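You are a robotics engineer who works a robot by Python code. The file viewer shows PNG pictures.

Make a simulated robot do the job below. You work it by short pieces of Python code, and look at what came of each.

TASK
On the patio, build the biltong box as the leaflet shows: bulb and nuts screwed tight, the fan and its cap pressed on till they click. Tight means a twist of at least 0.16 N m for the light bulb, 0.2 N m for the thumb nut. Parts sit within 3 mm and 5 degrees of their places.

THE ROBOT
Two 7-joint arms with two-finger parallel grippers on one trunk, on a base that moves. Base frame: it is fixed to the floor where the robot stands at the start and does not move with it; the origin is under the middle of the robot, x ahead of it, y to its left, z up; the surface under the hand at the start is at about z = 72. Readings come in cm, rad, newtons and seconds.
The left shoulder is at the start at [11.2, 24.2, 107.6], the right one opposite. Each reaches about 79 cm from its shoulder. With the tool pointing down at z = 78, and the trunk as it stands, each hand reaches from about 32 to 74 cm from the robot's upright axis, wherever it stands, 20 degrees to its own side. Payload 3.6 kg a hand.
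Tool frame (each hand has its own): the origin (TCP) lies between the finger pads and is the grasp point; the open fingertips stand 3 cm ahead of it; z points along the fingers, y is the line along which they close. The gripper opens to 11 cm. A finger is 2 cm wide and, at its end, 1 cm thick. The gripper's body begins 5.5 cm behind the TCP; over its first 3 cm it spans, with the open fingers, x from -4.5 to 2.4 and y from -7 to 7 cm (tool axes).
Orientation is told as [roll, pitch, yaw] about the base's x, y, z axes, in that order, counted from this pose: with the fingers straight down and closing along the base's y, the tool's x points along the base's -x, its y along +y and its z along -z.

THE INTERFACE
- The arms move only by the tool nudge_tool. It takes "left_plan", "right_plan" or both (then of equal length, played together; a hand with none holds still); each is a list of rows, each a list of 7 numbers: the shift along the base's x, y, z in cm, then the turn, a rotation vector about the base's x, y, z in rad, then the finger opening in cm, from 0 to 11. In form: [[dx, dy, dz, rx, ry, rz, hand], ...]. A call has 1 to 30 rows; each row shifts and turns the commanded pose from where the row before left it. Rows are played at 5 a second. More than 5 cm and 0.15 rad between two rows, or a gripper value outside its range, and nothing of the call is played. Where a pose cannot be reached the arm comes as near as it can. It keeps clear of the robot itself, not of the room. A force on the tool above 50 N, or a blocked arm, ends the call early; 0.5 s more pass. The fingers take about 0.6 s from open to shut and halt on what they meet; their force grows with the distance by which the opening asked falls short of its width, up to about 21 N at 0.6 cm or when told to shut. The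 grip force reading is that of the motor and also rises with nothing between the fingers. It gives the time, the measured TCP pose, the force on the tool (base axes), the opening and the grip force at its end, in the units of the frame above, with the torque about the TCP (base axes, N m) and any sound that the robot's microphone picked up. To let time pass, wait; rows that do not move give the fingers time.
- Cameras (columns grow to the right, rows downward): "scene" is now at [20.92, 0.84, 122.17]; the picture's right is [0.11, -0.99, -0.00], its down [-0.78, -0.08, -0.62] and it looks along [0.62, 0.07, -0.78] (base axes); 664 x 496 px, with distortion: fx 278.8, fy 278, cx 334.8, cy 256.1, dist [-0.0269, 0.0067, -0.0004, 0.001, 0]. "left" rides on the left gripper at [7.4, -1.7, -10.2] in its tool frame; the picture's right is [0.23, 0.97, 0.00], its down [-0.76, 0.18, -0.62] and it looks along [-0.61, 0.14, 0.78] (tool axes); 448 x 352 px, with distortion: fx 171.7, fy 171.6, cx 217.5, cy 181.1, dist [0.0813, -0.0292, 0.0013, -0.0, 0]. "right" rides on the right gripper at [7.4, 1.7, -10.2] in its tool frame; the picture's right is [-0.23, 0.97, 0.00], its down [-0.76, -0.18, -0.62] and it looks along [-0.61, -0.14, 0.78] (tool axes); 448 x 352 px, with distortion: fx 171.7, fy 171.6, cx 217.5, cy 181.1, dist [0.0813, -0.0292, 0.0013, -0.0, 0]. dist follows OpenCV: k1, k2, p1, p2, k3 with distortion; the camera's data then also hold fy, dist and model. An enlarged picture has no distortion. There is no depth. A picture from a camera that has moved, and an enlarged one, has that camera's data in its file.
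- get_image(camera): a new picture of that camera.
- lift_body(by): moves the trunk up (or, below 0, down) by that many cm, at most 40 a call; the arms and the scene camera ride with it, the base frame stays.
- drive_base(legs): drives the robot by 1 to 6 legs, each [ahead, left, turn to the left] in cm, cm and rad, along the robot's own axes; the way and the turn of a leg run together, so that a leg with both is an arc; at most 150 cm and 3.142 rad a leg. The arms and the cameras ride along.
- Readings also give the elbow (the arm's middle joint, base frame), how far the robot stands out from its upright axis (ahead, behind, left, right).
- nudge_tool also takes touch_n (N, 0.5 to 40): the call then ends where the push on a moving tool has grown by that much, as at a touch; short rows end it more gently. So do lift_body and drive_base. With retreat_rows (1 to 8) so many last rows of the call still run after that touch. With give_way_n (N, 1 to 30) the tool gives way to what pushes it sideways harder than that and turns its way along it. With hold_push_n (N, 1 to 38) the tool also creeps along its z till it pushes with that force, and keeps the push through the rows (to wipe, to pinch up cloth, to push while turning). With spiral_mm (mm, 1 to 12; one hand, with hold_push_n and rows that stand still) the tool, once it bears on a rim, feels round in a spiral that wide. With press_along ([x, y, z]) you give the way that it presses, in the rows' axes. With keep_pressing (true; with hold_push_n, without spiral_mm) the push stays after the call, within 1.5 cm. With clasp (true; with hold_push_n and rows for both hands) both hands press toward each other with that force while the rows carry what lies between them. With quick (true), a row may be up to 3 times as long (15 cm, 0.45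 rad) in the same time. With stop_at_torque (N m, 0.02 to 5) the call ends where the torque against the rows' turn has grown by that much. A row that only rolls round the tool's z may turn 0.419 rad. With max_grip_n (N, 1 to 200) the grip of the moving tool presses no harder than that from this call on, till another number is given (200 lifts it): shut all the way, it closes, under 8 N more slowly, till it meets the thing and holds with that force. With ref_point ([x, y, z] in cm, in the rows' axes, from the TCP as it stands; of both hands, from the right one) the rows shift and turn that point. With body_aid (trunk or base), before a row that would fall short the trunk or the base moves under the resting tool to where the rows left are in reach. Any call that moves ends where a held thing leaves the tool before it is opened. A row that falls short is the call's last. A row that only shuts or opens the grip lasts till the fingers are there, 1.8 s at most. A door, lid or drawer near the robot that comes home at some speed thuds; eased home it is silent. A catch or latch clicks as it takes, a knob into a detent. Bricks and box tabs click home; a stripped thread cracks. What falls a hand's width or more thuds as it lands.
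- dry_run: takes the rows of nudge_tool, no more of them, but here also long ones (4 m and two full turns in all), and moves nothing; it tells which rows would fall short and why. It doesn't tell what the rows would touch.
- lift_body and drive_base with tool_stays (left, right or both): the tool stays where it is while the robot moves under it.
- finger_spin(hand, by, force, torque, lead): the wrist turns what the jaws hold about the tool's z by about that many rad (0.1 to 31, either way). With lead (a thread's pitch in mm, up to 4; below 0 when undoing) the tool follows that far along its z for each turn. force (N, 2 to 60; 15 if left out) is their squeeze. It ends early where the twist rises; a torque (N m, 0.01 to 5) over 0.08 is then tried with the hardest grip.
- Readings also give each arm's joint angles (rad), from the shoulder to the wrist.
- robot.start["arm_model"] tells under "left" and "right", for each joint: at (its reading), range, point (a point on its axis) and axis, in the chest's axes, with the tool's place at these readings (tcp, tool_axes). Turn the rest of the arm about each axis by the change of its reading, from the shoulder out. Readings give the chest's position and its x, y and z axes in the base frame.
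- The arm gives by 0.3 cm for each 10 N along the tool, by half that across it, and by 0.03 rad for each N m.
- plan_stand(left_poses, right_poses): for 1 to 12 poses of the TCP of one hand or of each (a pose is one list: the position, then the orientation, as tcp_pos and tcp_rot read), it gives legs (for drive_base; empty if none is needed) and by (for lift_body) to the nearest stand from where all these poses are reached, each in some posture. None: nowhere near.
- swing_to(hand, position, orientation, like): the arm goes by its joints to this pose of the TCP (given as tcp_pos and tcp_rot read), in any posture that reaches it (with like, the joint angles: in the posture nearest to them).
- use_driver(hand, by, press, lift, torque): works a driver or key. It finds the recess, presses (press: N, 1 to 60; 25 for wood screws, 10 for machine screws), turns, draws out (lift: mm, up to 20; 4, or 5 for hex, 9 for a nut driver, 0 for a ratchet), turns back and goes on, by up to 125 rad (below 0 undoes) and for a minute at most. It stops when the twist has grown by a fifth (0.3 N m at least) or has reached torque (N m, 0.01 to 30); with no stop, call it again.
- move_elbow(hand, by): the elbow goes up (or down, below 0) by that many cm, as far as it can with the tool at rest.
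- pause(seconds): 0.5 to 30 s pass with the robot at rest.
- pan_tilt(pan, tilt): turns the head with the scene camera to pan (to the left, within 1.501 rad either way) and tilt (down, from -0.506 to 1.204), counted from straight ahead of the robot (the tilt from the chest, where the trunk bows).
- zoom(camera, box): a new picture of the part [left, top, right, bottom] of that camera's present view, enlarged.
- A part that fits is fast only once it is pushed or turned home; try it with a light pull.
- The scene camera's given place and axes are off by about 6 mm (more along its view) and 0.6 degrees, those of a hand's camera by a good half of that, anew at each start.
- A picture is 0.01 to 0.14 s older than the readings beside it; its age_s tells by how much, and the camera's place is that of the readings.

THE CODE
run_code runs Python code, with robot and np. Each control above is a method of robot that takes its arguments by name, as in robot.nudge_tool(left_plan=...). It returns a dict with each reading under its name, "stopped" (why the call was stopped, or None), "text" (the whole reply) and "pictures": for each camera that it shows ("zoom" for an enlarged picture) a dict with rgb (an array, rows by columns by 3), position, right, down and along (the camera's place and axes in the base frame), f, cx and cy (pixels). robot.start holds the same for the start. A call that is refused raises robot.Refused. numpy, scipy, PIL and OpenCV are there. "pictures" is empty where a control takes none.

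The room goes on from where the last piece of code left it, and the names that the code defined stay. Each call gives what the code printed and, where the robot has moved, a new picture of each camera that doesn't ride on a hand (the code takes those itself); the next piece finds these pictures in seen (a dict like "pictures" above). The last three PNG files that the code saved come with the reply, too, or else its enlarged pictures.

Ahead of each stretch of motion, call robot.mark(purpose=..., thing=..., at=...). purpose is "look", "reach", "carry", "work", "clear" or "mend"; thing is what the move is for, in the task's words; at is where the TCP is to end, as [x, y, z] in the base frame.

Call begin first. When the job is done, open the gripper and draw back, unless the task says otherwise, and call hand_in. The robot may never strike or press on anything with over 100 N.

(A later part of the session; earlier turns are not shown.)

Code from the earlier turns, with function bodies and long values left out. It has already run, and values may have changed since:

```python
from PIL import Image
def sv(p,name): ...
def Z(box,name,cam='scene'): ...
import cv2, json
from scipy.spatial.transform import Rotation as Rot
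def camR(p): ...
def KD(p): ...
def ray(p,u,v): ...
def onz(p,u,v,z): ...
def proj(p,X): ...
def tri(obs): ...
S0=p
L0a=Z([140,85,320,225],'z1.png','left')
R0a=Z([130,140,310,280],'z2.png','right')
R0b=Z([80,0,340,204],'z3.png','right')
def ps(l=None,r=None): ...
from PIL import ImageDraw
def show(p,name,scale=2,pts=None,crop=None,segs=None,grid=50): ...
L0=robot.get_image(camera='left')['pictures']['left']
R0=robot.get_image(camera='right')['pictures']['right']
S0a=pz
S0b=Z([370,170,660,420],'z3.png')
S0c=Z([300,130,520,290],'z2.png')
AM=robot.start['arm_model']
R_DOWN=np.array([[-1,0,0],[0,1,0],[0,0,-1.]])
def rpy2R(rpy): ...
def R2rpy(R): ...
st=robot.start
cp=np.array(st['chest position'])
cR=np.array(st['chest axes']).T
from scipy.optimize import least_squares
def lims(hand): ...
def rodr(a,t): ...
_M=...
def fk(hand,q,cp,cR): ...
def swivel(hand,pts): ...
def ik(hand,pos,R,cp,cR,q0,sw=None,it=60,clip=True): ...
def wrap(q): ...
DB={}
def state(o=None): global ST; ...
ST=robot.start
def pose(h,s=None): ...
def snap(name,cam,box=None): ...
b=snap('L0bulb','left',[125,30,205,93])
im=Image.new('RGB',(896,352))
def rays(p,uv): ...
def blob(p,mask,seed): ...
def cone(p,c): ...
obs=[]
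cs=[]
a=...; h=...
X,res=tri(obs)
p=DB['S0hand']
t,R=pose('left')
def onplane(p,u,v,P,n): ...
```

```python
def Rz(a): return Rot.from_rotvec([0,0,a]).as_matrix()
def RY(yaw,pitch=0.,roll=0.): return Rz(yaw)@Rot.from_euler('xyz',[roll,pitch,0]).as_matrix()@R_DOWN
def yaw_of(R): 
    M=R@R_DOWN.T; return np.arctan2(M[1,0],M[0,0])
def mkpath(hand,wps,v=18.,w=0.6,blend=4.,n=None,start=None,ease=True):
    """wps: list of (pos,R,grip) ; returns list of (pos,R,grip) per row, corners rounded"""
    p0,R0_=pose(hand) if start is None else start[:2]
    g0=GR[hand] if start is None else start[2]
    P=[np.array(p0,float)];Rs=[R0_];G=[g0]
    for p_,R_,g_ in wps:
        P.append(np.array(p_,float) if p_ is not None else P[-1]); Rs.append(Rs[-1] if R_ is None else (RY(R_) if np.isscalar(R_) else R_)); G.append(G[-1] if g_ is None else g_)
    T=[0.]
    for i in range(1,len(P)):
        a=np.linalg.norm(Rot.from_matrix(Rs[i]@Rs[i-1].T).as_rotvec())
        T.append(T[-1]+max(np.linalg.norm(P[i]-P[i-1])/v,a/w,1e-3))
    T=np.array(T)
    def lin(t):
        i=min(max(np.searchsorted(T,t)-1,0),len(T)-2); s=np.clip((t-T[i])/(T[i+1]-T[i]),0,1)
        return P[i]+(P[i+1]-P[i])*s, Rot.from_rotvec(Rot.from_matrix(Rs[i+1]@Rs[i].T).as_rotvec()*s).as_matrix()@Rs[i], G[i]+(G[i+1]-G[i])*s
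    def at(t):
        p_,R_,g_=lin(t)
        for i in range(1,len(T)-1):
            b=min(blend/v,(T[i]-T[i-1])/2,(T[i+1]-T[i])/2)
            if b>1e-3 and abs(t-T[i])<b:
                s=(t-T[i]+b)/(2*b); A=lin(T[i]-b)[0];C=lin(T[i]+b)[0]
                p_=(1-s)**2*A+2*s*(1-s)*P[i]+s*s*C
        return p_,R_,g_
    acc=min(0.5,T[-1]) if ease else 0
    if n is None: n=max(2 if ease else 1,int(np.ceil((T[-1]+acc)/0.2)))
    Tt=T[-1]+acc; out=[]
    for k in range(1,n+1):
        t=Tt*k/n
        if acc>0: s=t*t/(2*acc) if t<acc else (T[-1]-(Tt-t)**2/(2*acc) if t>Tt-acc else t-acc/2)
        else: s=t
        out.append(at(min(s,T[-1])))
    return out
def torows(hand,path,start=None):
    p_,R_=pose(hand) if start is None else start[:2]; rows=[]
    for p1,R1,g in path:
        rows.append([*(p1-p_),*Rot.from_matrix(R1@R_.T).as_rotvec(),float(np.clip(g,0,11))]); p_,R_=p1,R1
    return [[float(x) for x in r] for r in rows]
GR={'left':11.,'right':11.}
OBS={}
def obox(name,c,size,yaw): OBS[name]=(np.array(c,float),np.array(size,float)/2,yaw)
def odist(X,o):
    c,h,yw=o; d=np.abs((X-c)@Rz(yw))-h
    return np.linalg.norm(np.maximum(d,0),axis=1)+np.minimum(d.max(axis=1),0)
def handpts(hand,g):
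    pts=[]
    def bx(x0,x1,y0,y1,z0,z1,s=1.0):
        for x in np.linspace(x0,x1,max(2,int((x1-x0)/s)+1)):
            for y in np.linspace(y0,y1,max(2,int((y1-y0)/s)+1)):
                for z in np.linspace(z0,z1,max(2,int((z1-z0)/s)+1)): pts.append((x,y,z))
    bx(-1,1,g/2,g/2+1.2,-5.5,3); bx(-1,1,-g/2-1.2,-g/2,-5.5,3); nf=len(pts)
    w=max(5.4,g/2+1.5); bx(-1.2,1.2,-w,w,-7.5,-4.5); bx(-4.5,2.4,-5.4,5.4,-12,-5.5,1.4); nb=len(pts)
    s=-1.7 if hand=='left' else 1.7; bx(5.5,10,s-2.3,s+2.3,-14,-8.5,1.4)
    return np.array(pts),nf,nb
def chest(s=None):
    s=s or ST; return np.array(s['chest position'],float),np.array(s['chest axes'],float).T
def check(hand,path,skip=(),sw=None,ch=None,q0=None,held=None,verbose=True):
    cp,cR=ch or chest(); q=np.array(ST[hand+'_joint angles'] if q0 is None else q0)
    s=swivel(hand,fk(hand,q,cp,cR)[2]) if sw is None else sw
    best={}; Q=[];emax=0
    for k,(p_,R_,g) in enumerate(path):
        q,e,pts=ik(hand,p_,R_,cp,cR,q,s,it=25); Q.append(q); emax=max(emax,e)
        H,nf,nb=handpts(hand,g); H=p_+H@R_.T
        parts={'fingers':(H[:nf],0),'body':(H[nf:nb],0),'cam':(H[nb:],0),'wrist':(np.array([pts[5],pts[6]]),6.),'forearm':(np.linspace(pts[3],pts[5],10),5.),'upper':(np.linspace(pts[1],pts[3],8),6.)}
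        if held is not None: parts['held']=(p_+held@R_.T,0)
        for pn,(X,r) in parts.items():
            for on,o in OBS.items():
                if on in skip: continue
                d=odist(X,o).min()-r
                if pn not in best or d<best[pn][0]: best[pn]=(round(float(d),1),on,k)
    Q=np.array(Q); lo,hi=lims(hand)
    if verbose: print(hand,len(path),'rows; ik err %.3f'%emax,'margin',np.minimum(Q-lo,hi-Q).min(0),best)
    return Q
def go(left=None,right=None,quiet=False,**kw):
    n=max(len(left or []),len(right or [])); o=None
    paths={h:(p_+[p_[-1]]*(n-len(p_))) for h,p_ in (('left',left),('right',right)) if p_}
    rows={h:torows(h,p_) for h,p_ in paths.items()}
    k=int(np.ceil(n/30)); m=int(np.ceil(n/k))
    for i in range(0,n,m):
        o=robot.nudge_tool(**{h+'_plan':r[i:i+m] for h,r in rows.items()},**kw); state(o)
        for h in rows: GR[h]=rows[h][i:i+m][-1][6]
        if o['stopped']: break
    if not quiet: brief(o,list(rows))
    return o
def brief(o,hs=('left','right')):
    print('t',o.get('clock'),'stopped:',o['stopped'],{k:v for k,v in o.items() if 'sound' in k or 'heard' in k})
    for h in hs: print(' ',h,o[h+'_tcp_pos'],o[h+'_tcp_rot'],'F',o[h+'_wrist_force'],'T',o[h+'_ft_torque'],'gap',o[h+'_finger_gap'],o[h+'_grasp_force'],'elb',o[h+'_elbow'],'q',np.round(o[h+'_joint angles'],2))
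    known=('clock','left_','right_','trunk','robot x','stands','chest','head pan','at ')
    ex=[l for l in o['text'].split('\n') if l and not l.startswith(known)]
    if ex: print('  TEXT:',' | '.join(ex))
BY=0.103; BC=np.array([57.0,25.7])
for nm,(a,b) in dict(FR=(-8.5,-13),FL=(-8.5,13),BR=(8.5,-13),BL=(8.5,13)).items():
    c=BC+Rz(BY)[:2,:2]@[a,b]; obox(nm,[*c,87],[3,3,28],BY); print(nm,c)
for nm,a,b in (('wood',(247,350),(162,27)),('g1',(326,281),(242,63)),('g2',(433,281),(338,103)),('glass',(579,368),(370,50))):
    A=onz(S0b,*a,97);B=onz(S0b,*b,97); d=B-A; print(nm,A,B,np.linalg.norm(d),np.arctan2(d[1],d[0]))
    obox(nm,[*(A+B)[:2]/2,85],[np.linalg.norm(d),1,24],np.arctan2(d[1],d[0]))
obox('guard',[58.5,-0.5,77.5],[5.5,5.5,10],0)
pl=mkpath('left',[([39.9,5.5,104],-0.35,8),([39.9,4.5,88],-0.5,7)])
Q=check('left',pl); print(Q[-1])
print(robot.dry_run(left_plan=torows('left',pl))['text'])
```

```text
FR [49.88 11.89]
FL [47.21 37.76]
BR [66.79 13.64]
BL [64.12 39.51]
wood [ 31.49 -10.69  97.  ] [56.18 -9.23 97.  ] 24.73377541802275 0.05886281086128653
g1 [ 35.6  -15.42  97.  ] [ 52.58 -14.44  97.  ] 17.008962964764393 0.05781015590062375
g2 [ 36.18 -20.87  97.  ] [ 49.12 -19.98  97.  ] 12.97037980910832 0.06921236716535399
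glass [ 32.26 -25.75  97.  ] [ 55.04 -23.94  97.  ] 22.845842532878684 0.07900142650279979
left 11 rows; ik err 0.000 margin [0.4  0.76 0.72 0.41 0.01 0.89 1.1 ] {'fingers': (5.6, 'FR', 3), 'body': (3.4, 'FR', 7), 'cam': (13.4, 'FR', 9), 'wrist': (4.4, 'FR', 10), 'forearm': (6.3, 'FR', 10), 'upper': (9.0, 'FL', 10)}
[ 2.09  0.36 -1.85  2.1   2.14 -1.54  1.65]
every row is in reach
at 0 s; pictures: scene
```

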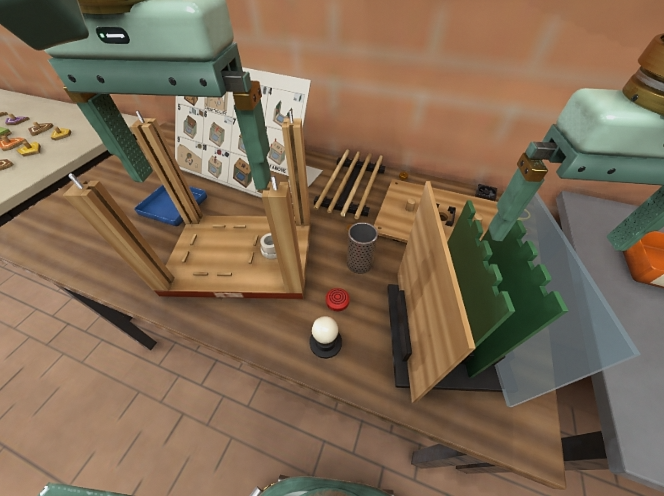

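```python
robot.mark(purpose='reach',thing='light bulb',at=[39.9,4.5,78.8])
o=go(left=pl)
a=snap('L1','left'); show(a,'z1.png',2)
a=snap('S1leaf','scene',[165,55,335,182]); show(a,'z2.png',1.5,grid=0)
```

```text
t 2.9 stopped: None {}
  left [39.94, 4.34, 87.94] [0.002, -0.004, -0.496] F [-0.3, 0.0, -0.7] T [-0.02, 0.0, -0.02] gap 7.05 0.1 elb [40.94, 32.56, 112.6] q [ 2.01  0.37 -1.77  2.11  2.13 -1.64  1.71]
  TEXT: left joints allow a turn about the tool's z of: [5.411, -2.269]
at 3 s; pictures: scene, z1.png, z2.png
```

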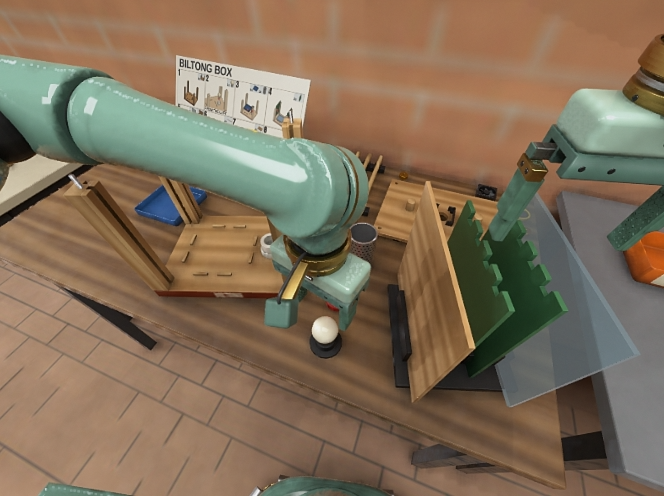

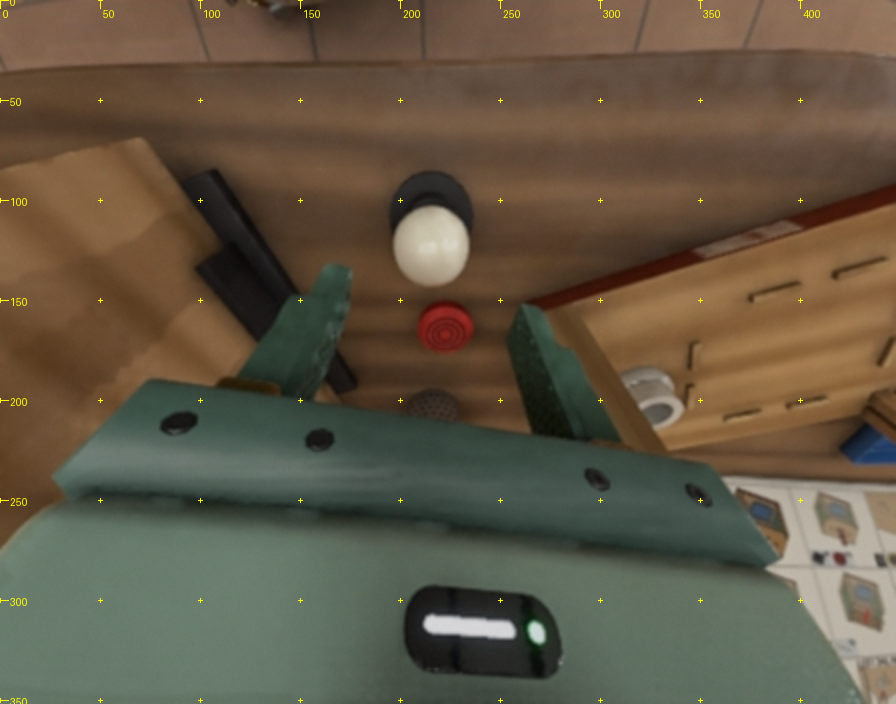

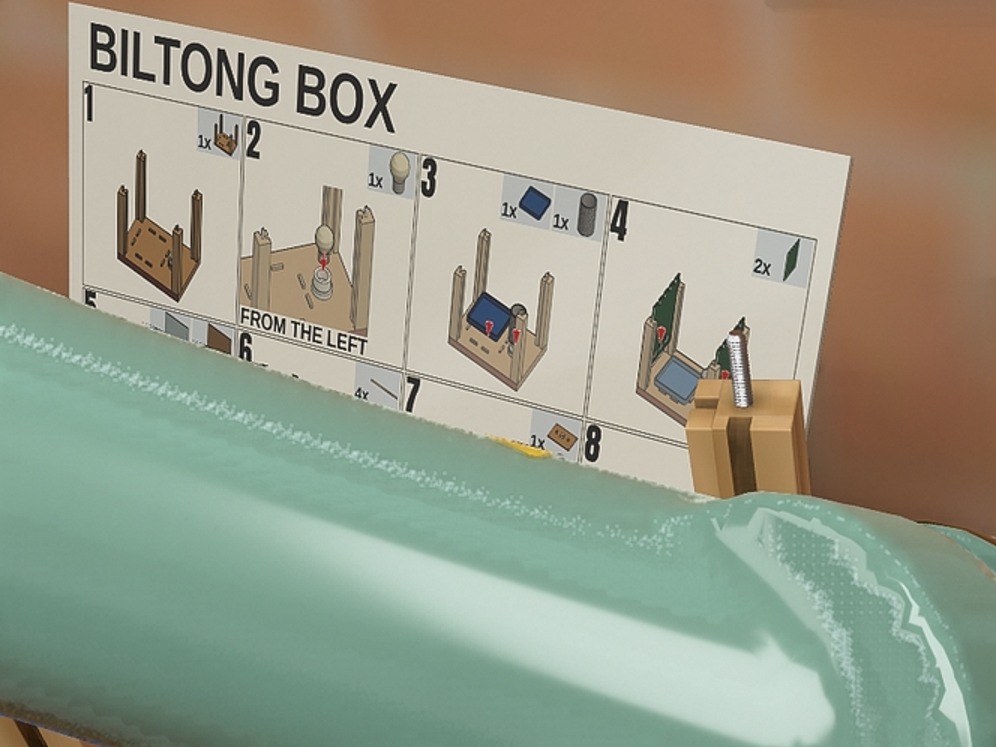

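```python
def zs(name,cam,X,mag=6.):
    """zoom round a 3D point (or a pixel)"""
    W,H=(664,496) if cam=='scene' else (448,352)
    if len(X)==3:
        p=robot.get_image(camera=cam)['pictures'][cam]; u,v=proj(p,X)[0]
    else: u,v=X
    w,h=W/mag,H/mag; u=np.clip(u,w/2,W-w/2); v=np.clip(v,h/2,H-h/2)
    return snap(name,cam,[u-w/2,v-h/2,u+w/2,v+h/2])
def mont(names,out,scale=1.,cols=2,grid=50,**kw):
    ims=[]
    for n in names:
        show(DB[n] if isinstance(n,str) else n,'/tmp/_m.png',scale,grid=grid,**kw); ims.append(Image.open('/tmp/_m.png').copy())
    w=max(i.size[0] for i in ims);h=max(i.size[1] for i in ims); cols=min(cols,len(ims)); im=Image.new('RGB',(w*cols,h*((len(ims)+cols-1)//cols)))
    for k,i in enumerate(ims): im.paste(i,(w*(k%cols),h*(k//cols)))
    im.save(out)
zs('L1bulb','left',(218,135),3.5); zs('L1sock','left',(370,175),2.8)
zs('S1hand','scene',(318,285),6); zs('R1hand','right',(390,80),2.5)
zs('S1st3','scene',(268,100),6)
mont(['L1bulb','L1sock'],'z1.png',1.6); mont(['S1hand','R1hand'],'z2.png',1.2); show(DB['S1st3'],'z3.png',1.5,grid=0)
```

```text
at 3 s; pictures: _m.png, z2.png, z3.png
```

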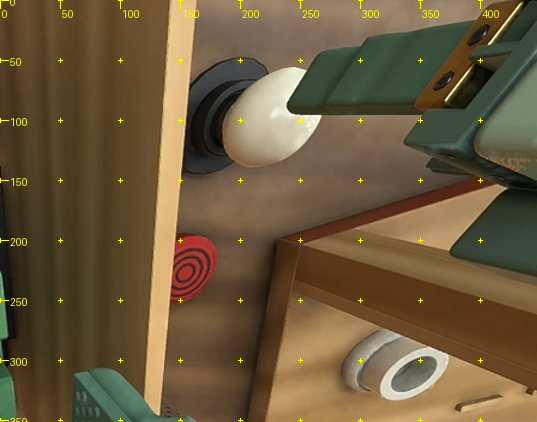

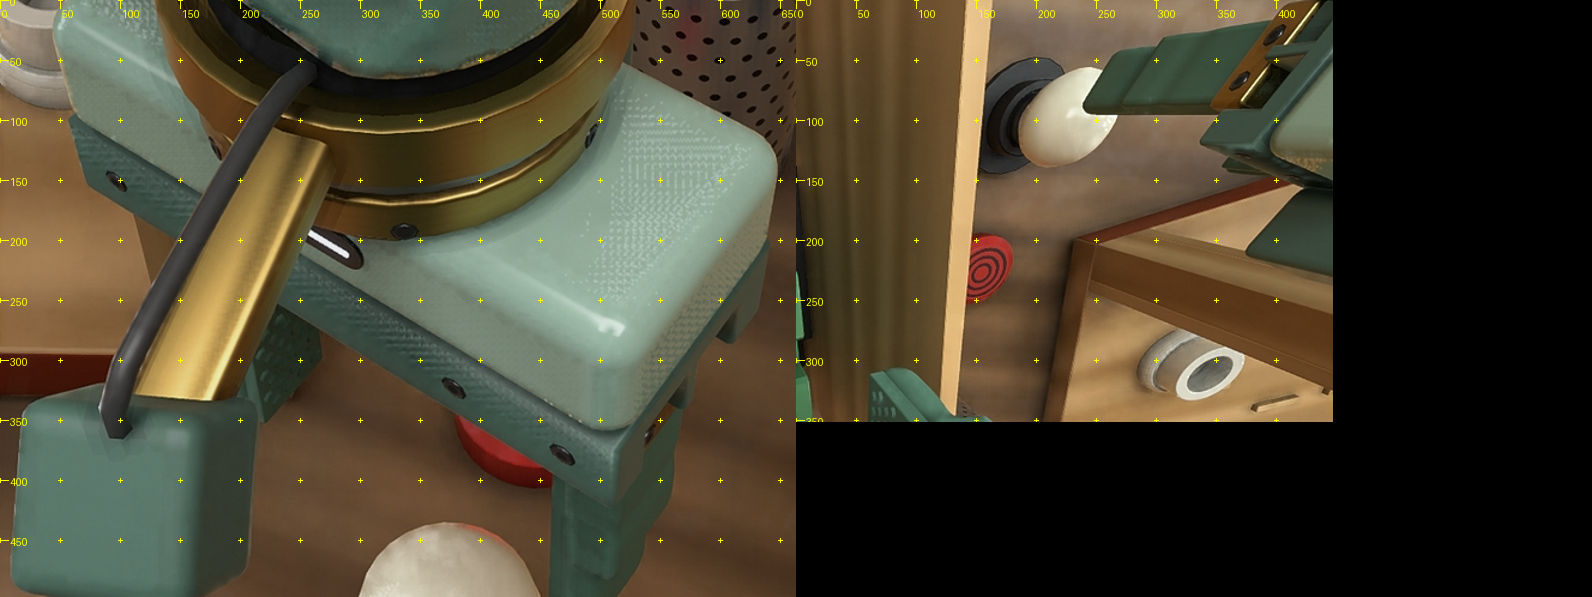

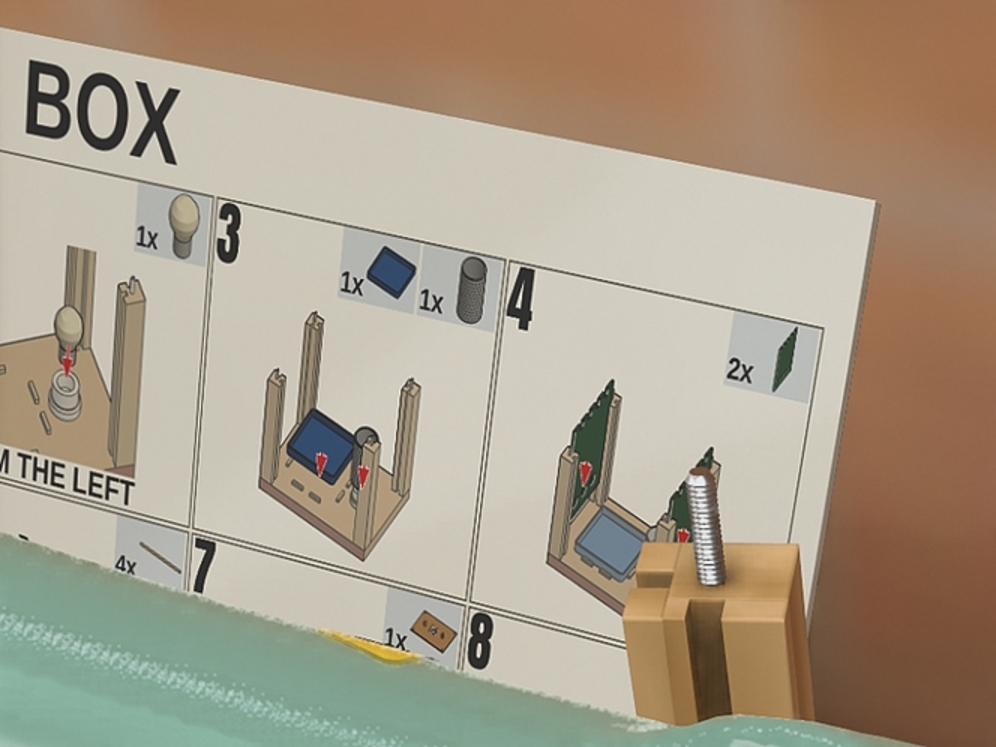

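```python
def draw(p,scale=2,pts=None,crop=None,segs=None,grid=50,uv=None,gamma=None):
    rgb=p['rgb']
    if gamma: rgb=(255*(rgb/255.)**gamma).astype(np.uint8)
    im=Image.fromarray(rgb); W,H=im.size
    if crop is None: crop=[0,0,W,H]
    im=im.crop(crop).resize((int((crop[2]-crop[0])*scale),int((crop[3]-crop[1])*scale)),Image.BICUBIC)
    d=ImageDraw.Draw(im)
    f=lambda u,v:((u+0.5-crop[0])*scale-0.5,(v+0.5-crop[1])*scale-0.5)
    if grid:
        for u in range(0,W,grid):
            x,_=f(u,0); d.line([x,0,x,8],fill=(255,255,0)); d.text((x+2,8),str(u),fill=(255,255,0))
        for v in range(0,H,grid):
            _,y=f(0,v); d.line([0,y,8,y],fill=(255,255,0)); d.text((10,y-4),str(v),fill=(255,255,0))
        for u in range(0,W,grid):
            for v in range(0,H,grid):
                x,y=f(u,v); d.line([x-2,y,x+2,y],fill=(255,255,0)); d.line([x,y-2,x,y+2],fill=(255,255,0))
    q=[] if pts is None else list(proj(p,pts))
    for u,v in q+([] if uv is None else list(uv)):
        x,y=f(u,v); d.line([x-4,y,x+4,y],fill=(255,0,255)); d.line([x,y-4,x,y+4],fill=(255,0,255))
    if segs is not None:
        for s in segs:
            s=np.array(s,float)
            if (((s-p['position'])@camR(p))[:,2]<1).any(): continue
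            d.line([f(u,v) for u,v in proj(p,s)],fill=(0,255,255))
    return im
def show(p,name,scale=2,**kw): draw(DB[p] if isinstance(p,str) else p,scale,**kw).save(name)
def mont(names,out,scale=1.,cols=2,**kw):
    ims=[n if isinstance(n,Image.Image) else draw(DB[n] if isinstance(n,str) else n,scale,**kw) for n in names]
    w=max(i.size[0] for i in ims);h=max(i.size[1] for i in ims); cols=min(cols,len(ims)); im=Image.new('RGB',(w*cols,h*((len(ims)+cols-1)//cols)))
    for k,i in enumerate(ims): im.paste(i,(w*(k%cols),h*(k//cols)))
    im.save(out)
zs('L1fa','left',(135,185),3.2); zs('L1fb','left',(310,205),3.2)
zs('R1fa','right',(115,220),3); zs('R1fb','right',(340,190),3)
zs('S1rh','scene',(575,195),3.8)
mont(['L1bulb','L1sock'],'z1.png',1.7); mont(['L1fa','L1fb','R1fa','R1fb'],'z2.png',1.5,gamma=0.7); show('S1rh','z3.png',1.5)
```

```text
at 3 s; pictures: z1.png, z2.png, z3.png
```

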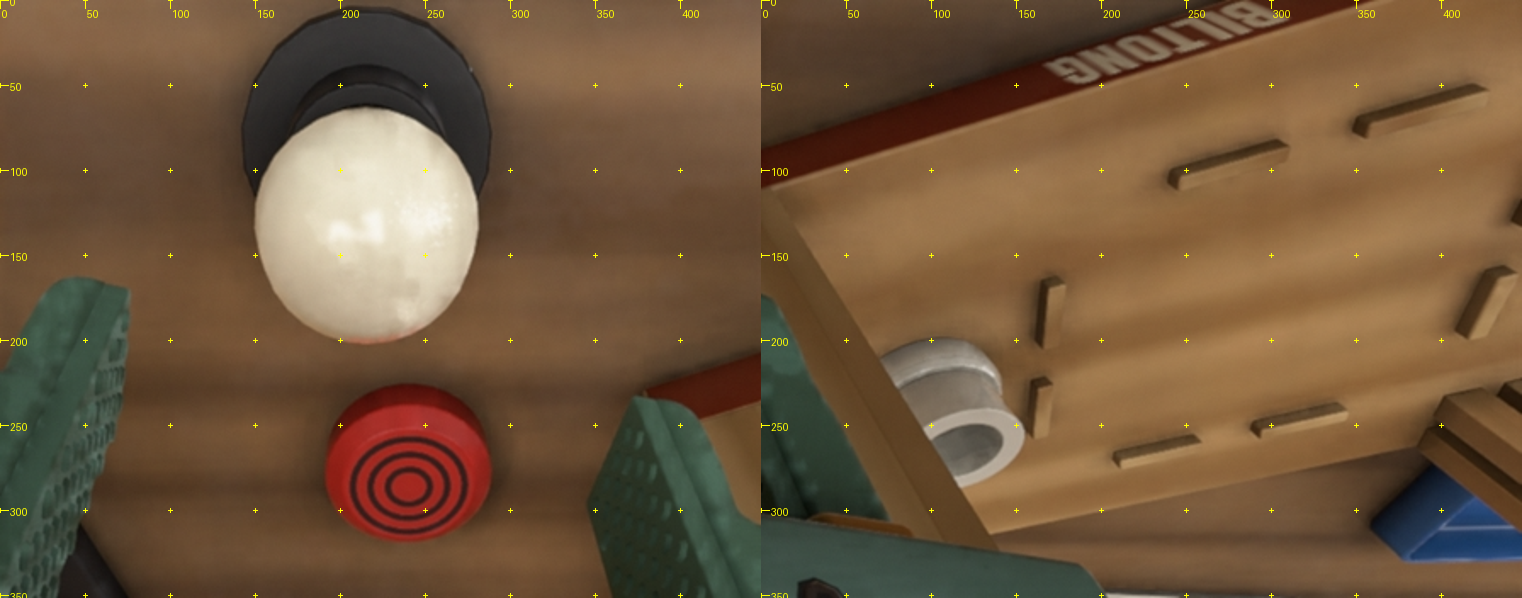

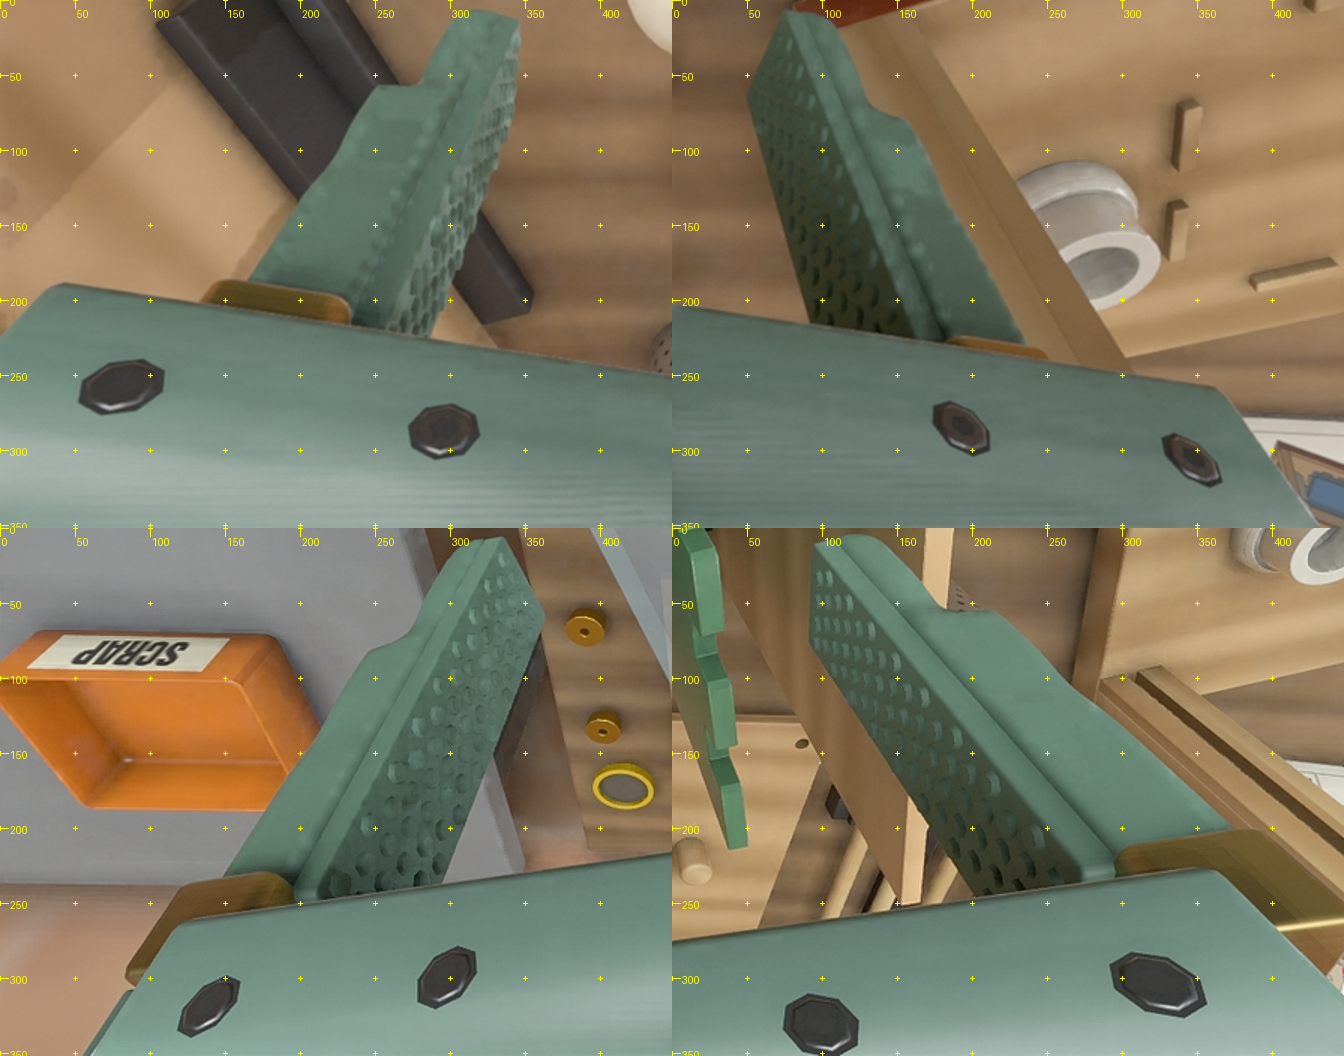

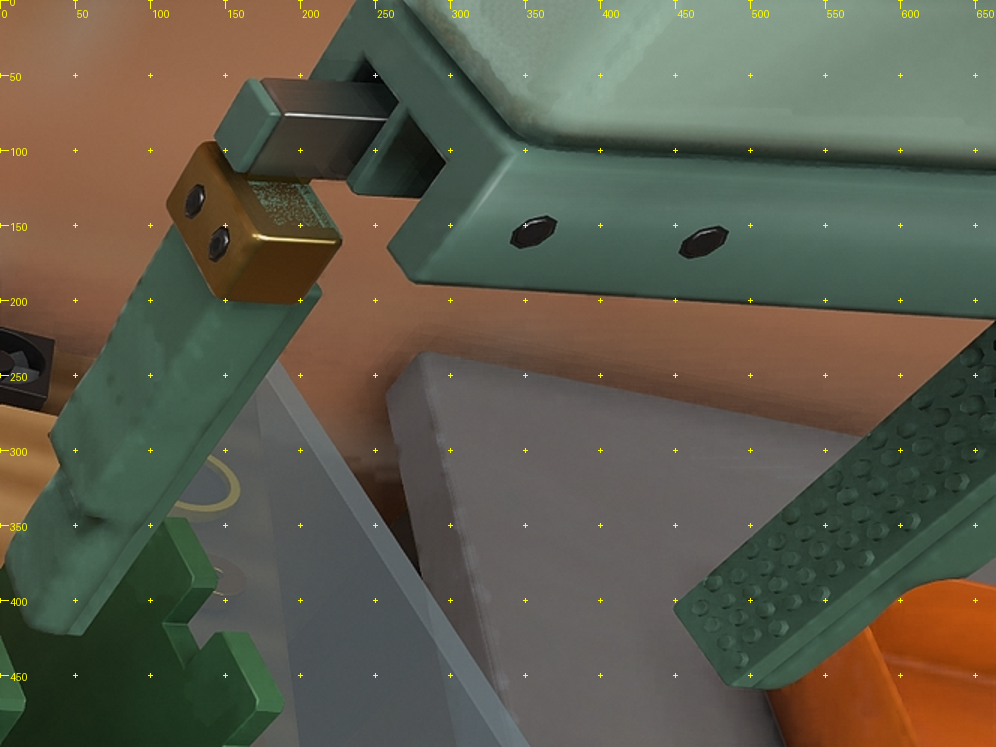

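```python
for n in ('L0','L1','L1fa','R0','R1fa'):
    p=DB[n]; t,R=pose(p['cam'],p['st']); print(n,np.round((p['position']-t)@R,3),np.round(Rot.from_matrix(R.T@camR(p)).as_rotvec(),4).tolist())
for n in ('S0','S1hand'): print(DB[n]['position'],DB[n]['along'].tolist(),DB[n]['st']['chest position'])
for h in ('left','right'):
  for s in (robot.start,ST):
    t,R,_,_=fk(h,s[h+'_joint angles'],*chest(s)); print(h,t-s[h+'_tcp_pos'],np.round(R2rpy(R)-s[h+'_tcp_rot'],4).tolist())
def darkc(p,seed,r=30):
    g=p['rgb'].astype(float)[...,1]; u,v=map(int,seed); x0,y0=max(u-r,0),max(v-r,0); sub=cv2.GaussianBlur(g[y0:v+r,x0:u+r],(0,0),0.7)
    bg=np.median(np.r_[sub[0],sub[-1],sub[:,0],sub[:,-1]]); lo=np.percentile(sub,2); m=(sub<(bg+lo)/2).astype(np.uint8)
    cs=cv2.findContours(m,cv2.RETR_EXTERNAL,cv2.CHAIN_APPROX_NONE)[0]
    c=min([c for c in cs if len(c)>8],key=lambda c:np.linalg.norm(c[:,0].mean(0)-[u-x0,v-y0])); M=cv2.moments(cv2.convexHull(c))
    return np.array([M['m10']/M['m00']+x0,M['m01']/M['m00']+y0])
for n,s,r in (('L1fa',(81,257),36),('L1fa',(296,287),32),('L1fb',(193,285),26),('L1fb',(347,306),24),('R1fa',(139,318),28),('R1fa',(298,299),28),('R1fb',(99,331),32),('R1fb',(324,304),40),('S0hand',(160,173),14),('S0hand',(224,177),14),('S0hand',(384,184),14),('S0hand',(452,186),14),('S1rh',(355,154),22),('S1rh',(469,161),22),('S1hand',(96,151),13),('S1hand',(377,322),14),('S1hand',(468,378),14)):
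    print(n,s,darkc(DB[n],s,r))
```

```text
L0 [  7.47  -1.58 -10.23] [-0.5693, -0.452, 1.2889]
L1 [  7.49  -1.6  -10.3 ] [-0.5691, -0.4496, 1.2907]
L1fa [  7.49  -1.6  -10.3 ] [-0.5691, -0.4496, 1.2907]
R0 [  7.41   1.56 -10.2 ] [-0.4755, -0.6003, 1.7234]
R1fa [  7.43   1.56 -10.19] [-0.477, -0.6013, 1.7234]
[ 20.92   0.84 122.17] [0.62, 0.0667, -0.7818] [9.28, 0.01, 108.16]
[ 20.93   0.83 122.16] [0.62, 0.0668, -0.7818] [9.28, -0.0, 108.15]
left [-0.12  0.01 -0.05] [-0.0003, -0.0015, -0.0006]
left [-0.15  0.13 -0.12] [0.0028, 0.0011, -0.0024]
right [-0.12 -0.08 -0.15] [0.001, 0.0016, -0.0005]
right [-0.14 -0.05 -0.16] [0.001, 0.0013, 0.0004]
L1fa (81, 257) [ 80.82 257.39]
L1fa (296, 287) [295.57 287.07]
L1fb (193, 285) [192.46 285.14]
L1fb (347, 306) [345.79 306.25]
R1fa (139, 318) [138.91 318.34]
R1fa (298, 299) [297.45 298.93]
R1fb (99, 331) [ 98.9  331.15]
R1fb (324, 304) [323.32 303.92]
S0hand (160, 173) [159.93 174.43]
S0hand (224, 177) [224.07 177.12]
S0hand (384, 184) [384.18 184.07]
S0hand (452, 186) [451.58 187.01]
S1rh (355, 154) [355.04 154.46]
S1rh (469, 161) [468.57 161.2 ]
S1hand (96, 151) [ 96.99 150.74]
S1hand (377, 322) [378.32 323.15]
S1hand (468, 378) [468.84 378.8 ]
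at 3 s; pictures: none, as the robot has not moved
```

```python
MOUNTS={'left':[],'right':[]}
def addmount(p):
    t,R=pose(p['cam'],p['st']); MOUNTS[p['cam']].append(np.r_[(p['position']-t)@R,Rot.from_matrix(R.T@camR(p)).as_rotvec()])
for n in ('L0','L1','R0','R1fa'): addmount(DB[n])
def orth(R): return Rot.from_matrix(R).as_matrix()
def toolof(p):
    p=DB[p] if isinstance(p,str) else p
    m=np.mean(MOUNTS[p['cam']],0); R=orth(camR(p))@Rot.from_rotvec(m[3:]).as_matrix().T
    return p['position']-R@m[:3],R
PAR={}; PRI={}
def par(n,v,s=None):
    PAR[n]=np.atleast_1d(np.array(v,float)).copy(); PRI[n]=(PAR[n].copy(),np.ones(len(PAR[n]))*(1e3 if s is None else np.array(s,float)))
par('scene',np.zeros(6),[.35,.35,.6,.007,.007,.007]); par('left',np.zeros(6),[.2,.2,.35,.004,.004,.004]); par('right',np.zeros(6),[.2,.2,.35,.004,.004,.004])
def cpose(p,P=None):
    d=(P or PAR)[p['cam']]; R=p.get('_R')
    if R is None: R=p['_R']=orth(camR(p))
    return p['position']+R@d[:3], R@Rot.from_rotvec(d[3:]).as_matrix()
def cal(p):
    p=DB[p] if isinstance(p,str) else p
    if p.get('iscal'): return p
    o,R=cpose(p); q=dict(p); q.update(position=o,right=R[:,0],down=R[:,1],along=R[:,2],iscal=True); return q
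def fproj(p,X,P=None):
    o,R=cpose(p,P); c=(np.atleast_2d(X)-o)@R; x=c[:,0]/c[:,2]; y=c[:,1]/c[:,2]
    if p.get('dist') is not None:
        k1,k2,p1,p2,k3=p['dist']; r2=x*x+y*y; s=1+r2*(k1+r2*(k2+r2*k3)); x,y=x*s+2*p1*x*y+p2*(r2+2*x*x),y*s+p1*(r2+2*y*y)+2*p2*x*y
    return np.c_[p['f']*x+p['cx'],p.get('fy',p['f'])*y+p['cy']]
OB=[]   # (picture, fn(P)->Nx3, uv Nx2, normals or None, sigma, tag)
def ob(pic,fn,uv,s=1.5,tag=''):
    if isinstance(fn,str):
        tag=fn; k=fn; fn=lambda P:P[k][:3]
    OB.append((pic,fn,np.atleast_2d(np.array(uv,float)),None,s,tag))
def solve(free=None,obs=None,verbose=True,loss='soft_l1'):
    obs=OB if obs is None else obs
    keys=[k for k in PAR if free is None or k in free]; idx=np.cumsum([0]+[len(PAR[k]) for k in keys])
    def un(x):
        P=dict(PAR)
        for i,k in enumerate(keys): P[k]=x[idx[i]:idx[i+1]]
        return P
    def one(o,P):
        d=fproj(DB[o[0]],o[1](P),P)-o[2]
        return (d*o[3]).sum(1) if o[3] is not None else d.ravel()
    def f(x):
        P=un(x); return np.concatenate([one(o,P)/o[4] for o in obs]+[(P[k]-PRI[k][0])/PRI[k][1] for k in keys])
    r=least_squares(f,np.concatenate([PAR[k] for k in keys]),loss=loss,f_scale=1.5,x_scale='jac',max_nfev=30)
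    P=un(r.x); PAR.update({k:P[k].copy() for k in keys})
    try: sd=np.sqrt(np.diag(np.linalg.inv(r.jac.T@r.jac)))
    except Exception: sd=np.zeros(len(r.x))
    if verbose:
        for i,k in enumerate(keys):
            if verbose is True or k in verbose: print(k,np.round(PAR[k],4 if k in('scene','left','right') else 3).tolist(),'+-',np.round(sd[idx[i]:idx[i+1]],3).tolist())
        bad=[(o[0],o[5],round(float(np.sqrt((one(o,P)**2).mean())),1)) for o in obs if np.sqrt((one(o,P)**2).mean())>1.5*o[4]]
        print('cost',round(r.cost,1),'n',len(r.fun),'bad',bad)
par('bolt',[2.4,4.3,2.6,-6.6],[.3,1,1,1]); par('fing',[1,3,0],[.05,.05,.05])
def toolpt(ref,f): 
    def fn(P):
        t,R=toolof(ref); return t+R@f(P)
    return fn
def bolt(i): return lambda P:np.array([P['bolt'][0],[P['bolt'][1],P['bolt'][2],-P['bolt'][2],-P['bolt'][1]][i-1],P['bolt'][3]])
def ftip(sx,sy,g): return lambda P:np.array([sx*P['fing'][0],sy*(g/2+P['fing'][2]),P['fing'][1]])
for n,ref,i,s,r in (('L1fa','L1',4,(81,257),36),('L1fa','L1',3,(296,287),32),('L1fb','L1',2,(193,285),26),('L1fb','L1',1,(347,306),24),('R1fa','R1fa',4,(139,318),28),('R1fa','R1fa',3,(298,299),28),('R1fb','R1fa',2,(99,331),32),('R1fb','R1fa',1,(324,304),40),('S0hand','L0',1,(160,173),14),('S0hand','L0',2,(224,177),14),('S0hand','L0',3,(384,184),14),('S0hand','L0',4,(452,186),14),('S1rh','R1fa',1,(355,154),22),('S1rh','R1fa',2,(469,161),22),('S1hand','L1',1,(96,151),13),('S1hand','L1',3,(377,322),14),('S1hand','L1',4,(468,378),14)):
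    ob(n,toolpt(ref,bolt(i)),darkc(DB[n],s,r),2.,'bolt%d'%i)
for n,ref,sx,sy,g,uv in (('L1fa','L1',1,-1,7,(346,14)),('L1fb','L1',1,1,7,(76,7)),('L1fb','L1',-1,1,7,(50,64)),('R1fa','R1fa',1,-1,11,(333,6)),('R1fa','R1fa',-1,-1,11,(362,58)),('R1fb','R1fa',1,1,11,(94,13)),('R1fb','R1fa',-1,1,11,(92,77)),('S1rh','R1fa',-1,-1,11,(449,405)),('S1rh','R1fa',1,-1,11,(486,457)),('S0hand','L0',1,1,11,(321,403)),('S0hand','L0',-1,1,11,(343,378))):
    ob(n,toolpt(ref,ftip(sx,sy,g)),uv,3,'ftip')
par('bulb',[39.9,4.5,78.8]); par('cap',[48,3.3,75])
for n,seed in (('S0bulb',(300,300)),('R0bulb',(270,170)),('L0bulb',(200,170)),('L1bulb',(215,130))):
    p=DB[n]; g=p['rgb'].astype(int); c=blob(p,(g[...,2]>85)&(g[...,1]>105)&(g[...,0]>130),seed); a,h,s=cone(p,c)
    uv=proj(p,np.array(p['position'])+a*30)[0]; ob(n,'bulb',uv,2); print(n,uv,h,s)
for n,uv in (('S0bulb',(374,99)),('L1bulb',(240,286)),('L0a',(50,41)),('R1hand',(152,227))): ob(n,'cap',uv,1.5)
solve()
```

```text
S0bulb [298.98 295.78] 0.045234559554906 0.00036036192716801355
R0bulb [292.96 165.14] 0.054185222817608826 0.011753023440490687
L0bulb [202.43 172.38] 0.05141040059108427 0.0003626879844679744
L1bulb [215.5  134.55] 0.1014224162239675 0.00073146295941832
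scene [0.2001, 0.2799, -0.0498, 0.0027, 0.0034, -0.0031] +- [0.073, 0.071, 0.082, 0.002, 0.002, 0.001]
left [-0.1323, 0.0735, 0.2311, 0.0005, -0.0002, 0.0014] +- [0.029, 0.05, 0.094, 0.002, 0.003, 0.002]
right [-0.2509, -0.4408, 0.6218, 0.0043, -0.0003, -0.0055] +- [0.03, 0.052, 0.093, 0.003, 0.003, 0.002]
bolt [2.336, 4.582, 2.514, -6.414] +- [0.045, 0.021, 0.015, 0.083]
fing [0.965, 2.98, 0.086] +- [0.027, 0.051, 0.042]
bulb [39.718, 4.291, 78.704] +- [0.095, 0.063, 0.211]
cap [48.963, 2.869, 73.651] +- [0.175, 0.06, 0.285]
cost 23.9 n 103 bad [('S0bulb', 'bulb', 5.1), ('R0bulb', 'bulb', 3.1), ('L0bulb', 'bulb', 3.1), ('L0a', 'cap', 3.4)]
at 3 s; pictures: none, as the robot has not moved
```

```python
from scipy.ndimage import map_coordinates
def edges(pic,fn,w=6,s=1.0,tag='',minq=4.,sign=0,ch=None,add=True,blur=0.9,sel=None):
    p=DB[pic]; uv=fproj(p,fn(PAR)); t=np.gradient(uv,axis=0); t/=np.linalg.norm(t,axis=1)[:,None]+1e-9; nn=np.c_[t[:,1],-t[:,0]]
    im=cv2.GaussianBlur(p['rgb'].astype(np.float32),(0,0),blur); H,W=im.shape[:2]
    d=np.arange(-w-1,w+1.01,0.25); prof=0
    for a in (-1.5,0,1.5):
        S=uv[:,None,:]+nn[:,None,:]*d[None,:,None]+t[:,None,:]*a
        prof=prof+np.stack([map_coordinates(im[...,c],[S[...,1],S[...,0]],order=1,mode='nearest') for c in range(3)],-1)/3
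    g=prof[:,8:]-prof[:,:-8]; dd=d[4:-4]
    G=np.linalg.norm(g,axis=2)/np.sqrt(3) if (sign==0 and ch is None) else (g@np.array(ch if ch is not None else [1/3]*3))*(sign or 1)
    if sign==0 and ch is not None: G=np.abs(G)
    k=G.argmax(1); q=G.max(1); ok=(q>minq)&(k>0)&(k<len(dd)-1)&(uv[:,0]>w)&(uv[:,0]<W-w)&(uv[:,1]>w)&(uv[:,1]<H-w)
    if sel is not None: ok&=sel(uv)
    off=np.zeros(len(uv))
    for i in np.where(ok)[0]:
        a=max(k[i]-4,0); b=min(k[i]+5,len(dd)); ww=np.maximum(G[i,a:b]-0.6*q[i],0); off[i]=(ww*dd[a:b]).sum()/ww.sum()
    I=np.where(ok)[0]; e=(uv+nn*off[:,None])[I]
    OB[:]=[o for o in OB if not(o[0]==pic and o[5]==tag)]
    if add and len(I)>=2: OB.append((pic,lambda P:fn(P)[I],e,nn[I],s*max(1,np.sqrt(len(I)/6)),tag))
    return e
def circ(key,zi=2,ri=3,a0=0,a1=2*np.pi,n=32,dz=0):
    A=np.linspace(a0,a1,n,endpoint=False); C=np.c_[np.cos(A),np.sin(A),0*A]
    return lambda P:np.array([P[key][0],P[key][1],P[key][zi]+dz])+C*P[key][ri]
def sph(key,pic,n=32):
    A=np.linspace(0,2*np.pi,n,endpoint=False)
    def fn(P):
        o,_=cpose(DB[pic],P); c=P[key][:3]; r=P[key][3]; d=c-o; L=np.linalg.norm(d); d/=L
        a=np.cross(d,[0.3,1,0.1]); a/=np.linalg.norm(a); b=np.cross(d,a)
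        return c-d*r*r/L+(np.outer(np.cos(A),a)+np.outer(np.sin(A),b))*r*np.sqrt(1-r*r/L/L)
    return fn
def drop(tag=None,pic=None): OB[:]=[o for o in OB if not((tag is None or o[5]==tag) and (pic is None or o[0]==pic))]
def ovl(pic,scale=1.5,fns=(),crop=None,tags=None,gamma=None,grid=50):
    e=[o[2] for o in OB if o[0]==pic and (tags is None or o[5].startswith(tags))]
    return draw(cal(pic),scale,uv=np.vstack(e) if e else None,segs=[f(PAR) for f in fns],crop=crop,gamma=gamma,grid=grid)
drop('bulb'); par('bulb',[39.72,4.29,78.7,2.14])
for it in range(2):
    for n in ('S0bulb','R0bulb','L0bulb','L1bulb'): edges(n,sph('bulb',n),w=8 if it==0 else 4,tag='bulb',minq=15,ch=[0,.3,.7])
    solve(verbose=it==1)
par('sock',[0,0,0,0,0]); 
X,r=tri([(cal('S0a'),466,232),(cal('L0a'),181,181),(cal('R1hand'),345,307)]); print(X,r)
par('sock',[*X,1.4,2.05])
mont([ovl(n,2.5,[circ('sock'),circ('sock',ri=4)],crop=c,grid=20) for n,c in (('S0a',[400,180,560,320]),('L0a',[110,110,270,250]),('R1hand',[260,210,420,350]),('L1sock',[40,170,200,310]))],'z1.png')
```

```text
scene [0.1978, 0.2833, -0.0416, 0.0028, 0.0036, -0.0033] +- [0.072, 0.063, 0.079, 0.001, 0.002, 0.001]
left [-0.1418, 0.0632, 0.2453, -0.001, 0.0008, 0.0011] +- [0.026, 0.047, 0.09, 0.002, 0.002, 0.002]
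right [-0.2614, -0.4355, 0.628, 0.0052, 0.0011, -0.005] +- [0.028, 0.049, 0.089, 0.002, 0.003, 0.002]
bolt [2.332, 4.581, 2.513, -6.407] +- [0.043, 0.02, 0.015, 0.08]
fing [0.963, 2.979, 0.086] +- [0.027, 0.052, 0.04]
bulb [40.014, 4.156, 77.771, 2.211] +- [0.063, 0.029, 0.14, 0.01]
cap [48.93, 2.873, 73.734] +- [0.149, 0.056, 0.248]
cost 18.5 n 203 bad [('L0a', 'cap', 2.8)]
[58.29 18.23 78.21] [0.21, 0.1, 0.28]
at 3 s; pictures: z1.png
```

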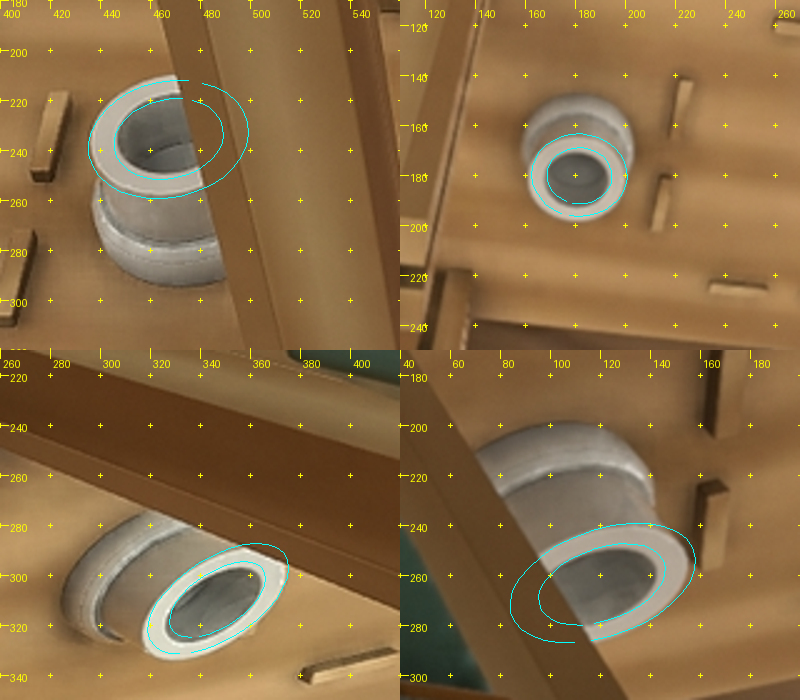

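```python
def side(x0,y0,x1,y1): return lambda uv:((x1-x0)*(uv[:,1]-y0)-(y1-y0)*(uv[:,0]-x0))>0
sels={'S0a':side(461,180,494,320),'L0a':None,'R1hand':side(260,254,420,319),'L1sock':side(54,180,131,310)}
for it in range(2):
    for n,s in sels.items():
        edges(n,circ('sock'),w=3.5,tag='sock_in',minq=10,sel=s,s=0.7,sign=1 if False else 0); edges(n,circ('sock',ri=4),w=3,tag='sock_out',minq=8,sel=s,s=1.0)
    for n in ('S0bulb','R0bulb','L0bulb','L1bulb'): edges(n,sph('bulb',n),w=4,tag='bulb',minq=15,ch=[0,.3,.7])
    solve(verbose=it==1)
mont([ovl(n,2.5,[circ('sock'),circ('sock',ri=4)],crop=c,grid=20) for n,c in (('S0a',[400,180,560,320]),('L0a',[110,110,270,250]),('R1hand',[260,210,420,350]),('L1sock',[40,170,200,310]))],'z1.png')
mont([ovl(n,1.6,[sph('bulb',n)],crop=c) for n,c in (('S0bulb',[180,190,430,420]),('R0bulb',[130,50,380,280]),('L0bulb',[80,50,330,280]),('L1bulb',[90,20,340,250]))],'z2.png')
```

```text
scene [0.1567, 0.2768, -0.0338, 0.0024, 0.0048, -0.0028] +- [0.063, 0.062, 0.078, 0.001, 0.002, 0.001]
left [-0.1529, 0.0579, 0.2533, -0.0012, 0.002, 0.0003] +- [0.022, 0.046, 0.088, 0.001, 0.002, 0.001]
right [-0.2631, -0.4481, 0.6383, 0.0038, 0.0013, -0.0055] +- [0.025, 0.048, 0.088, 0.002, 0.002, 0.002]
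bolt [2.333, 4.579, 2.511, -6.4] +- [0.042, 0.02, 0.015, 0.08]
fing [0.963, 2.978, 0.086] +- [0.027, 0.052, 0.04]
bulb [40.044, 4.154, 77.699, 2.221] +- [0.059, 0.028, 0.132, 0.009]
cap [48.982, 2.869, 73.647] +- [0.139, 0.053, 0.232]
sock [58.512, 18.186, 78.18, 1.386, 2.089] +- [0.14, 0.079, 0.187, 0.017, 0.025]
cost 22.3 n 381 bad [('L0a', 'cap', 2.8)]
at 3 s; pictures: z1.png, z2.png
```

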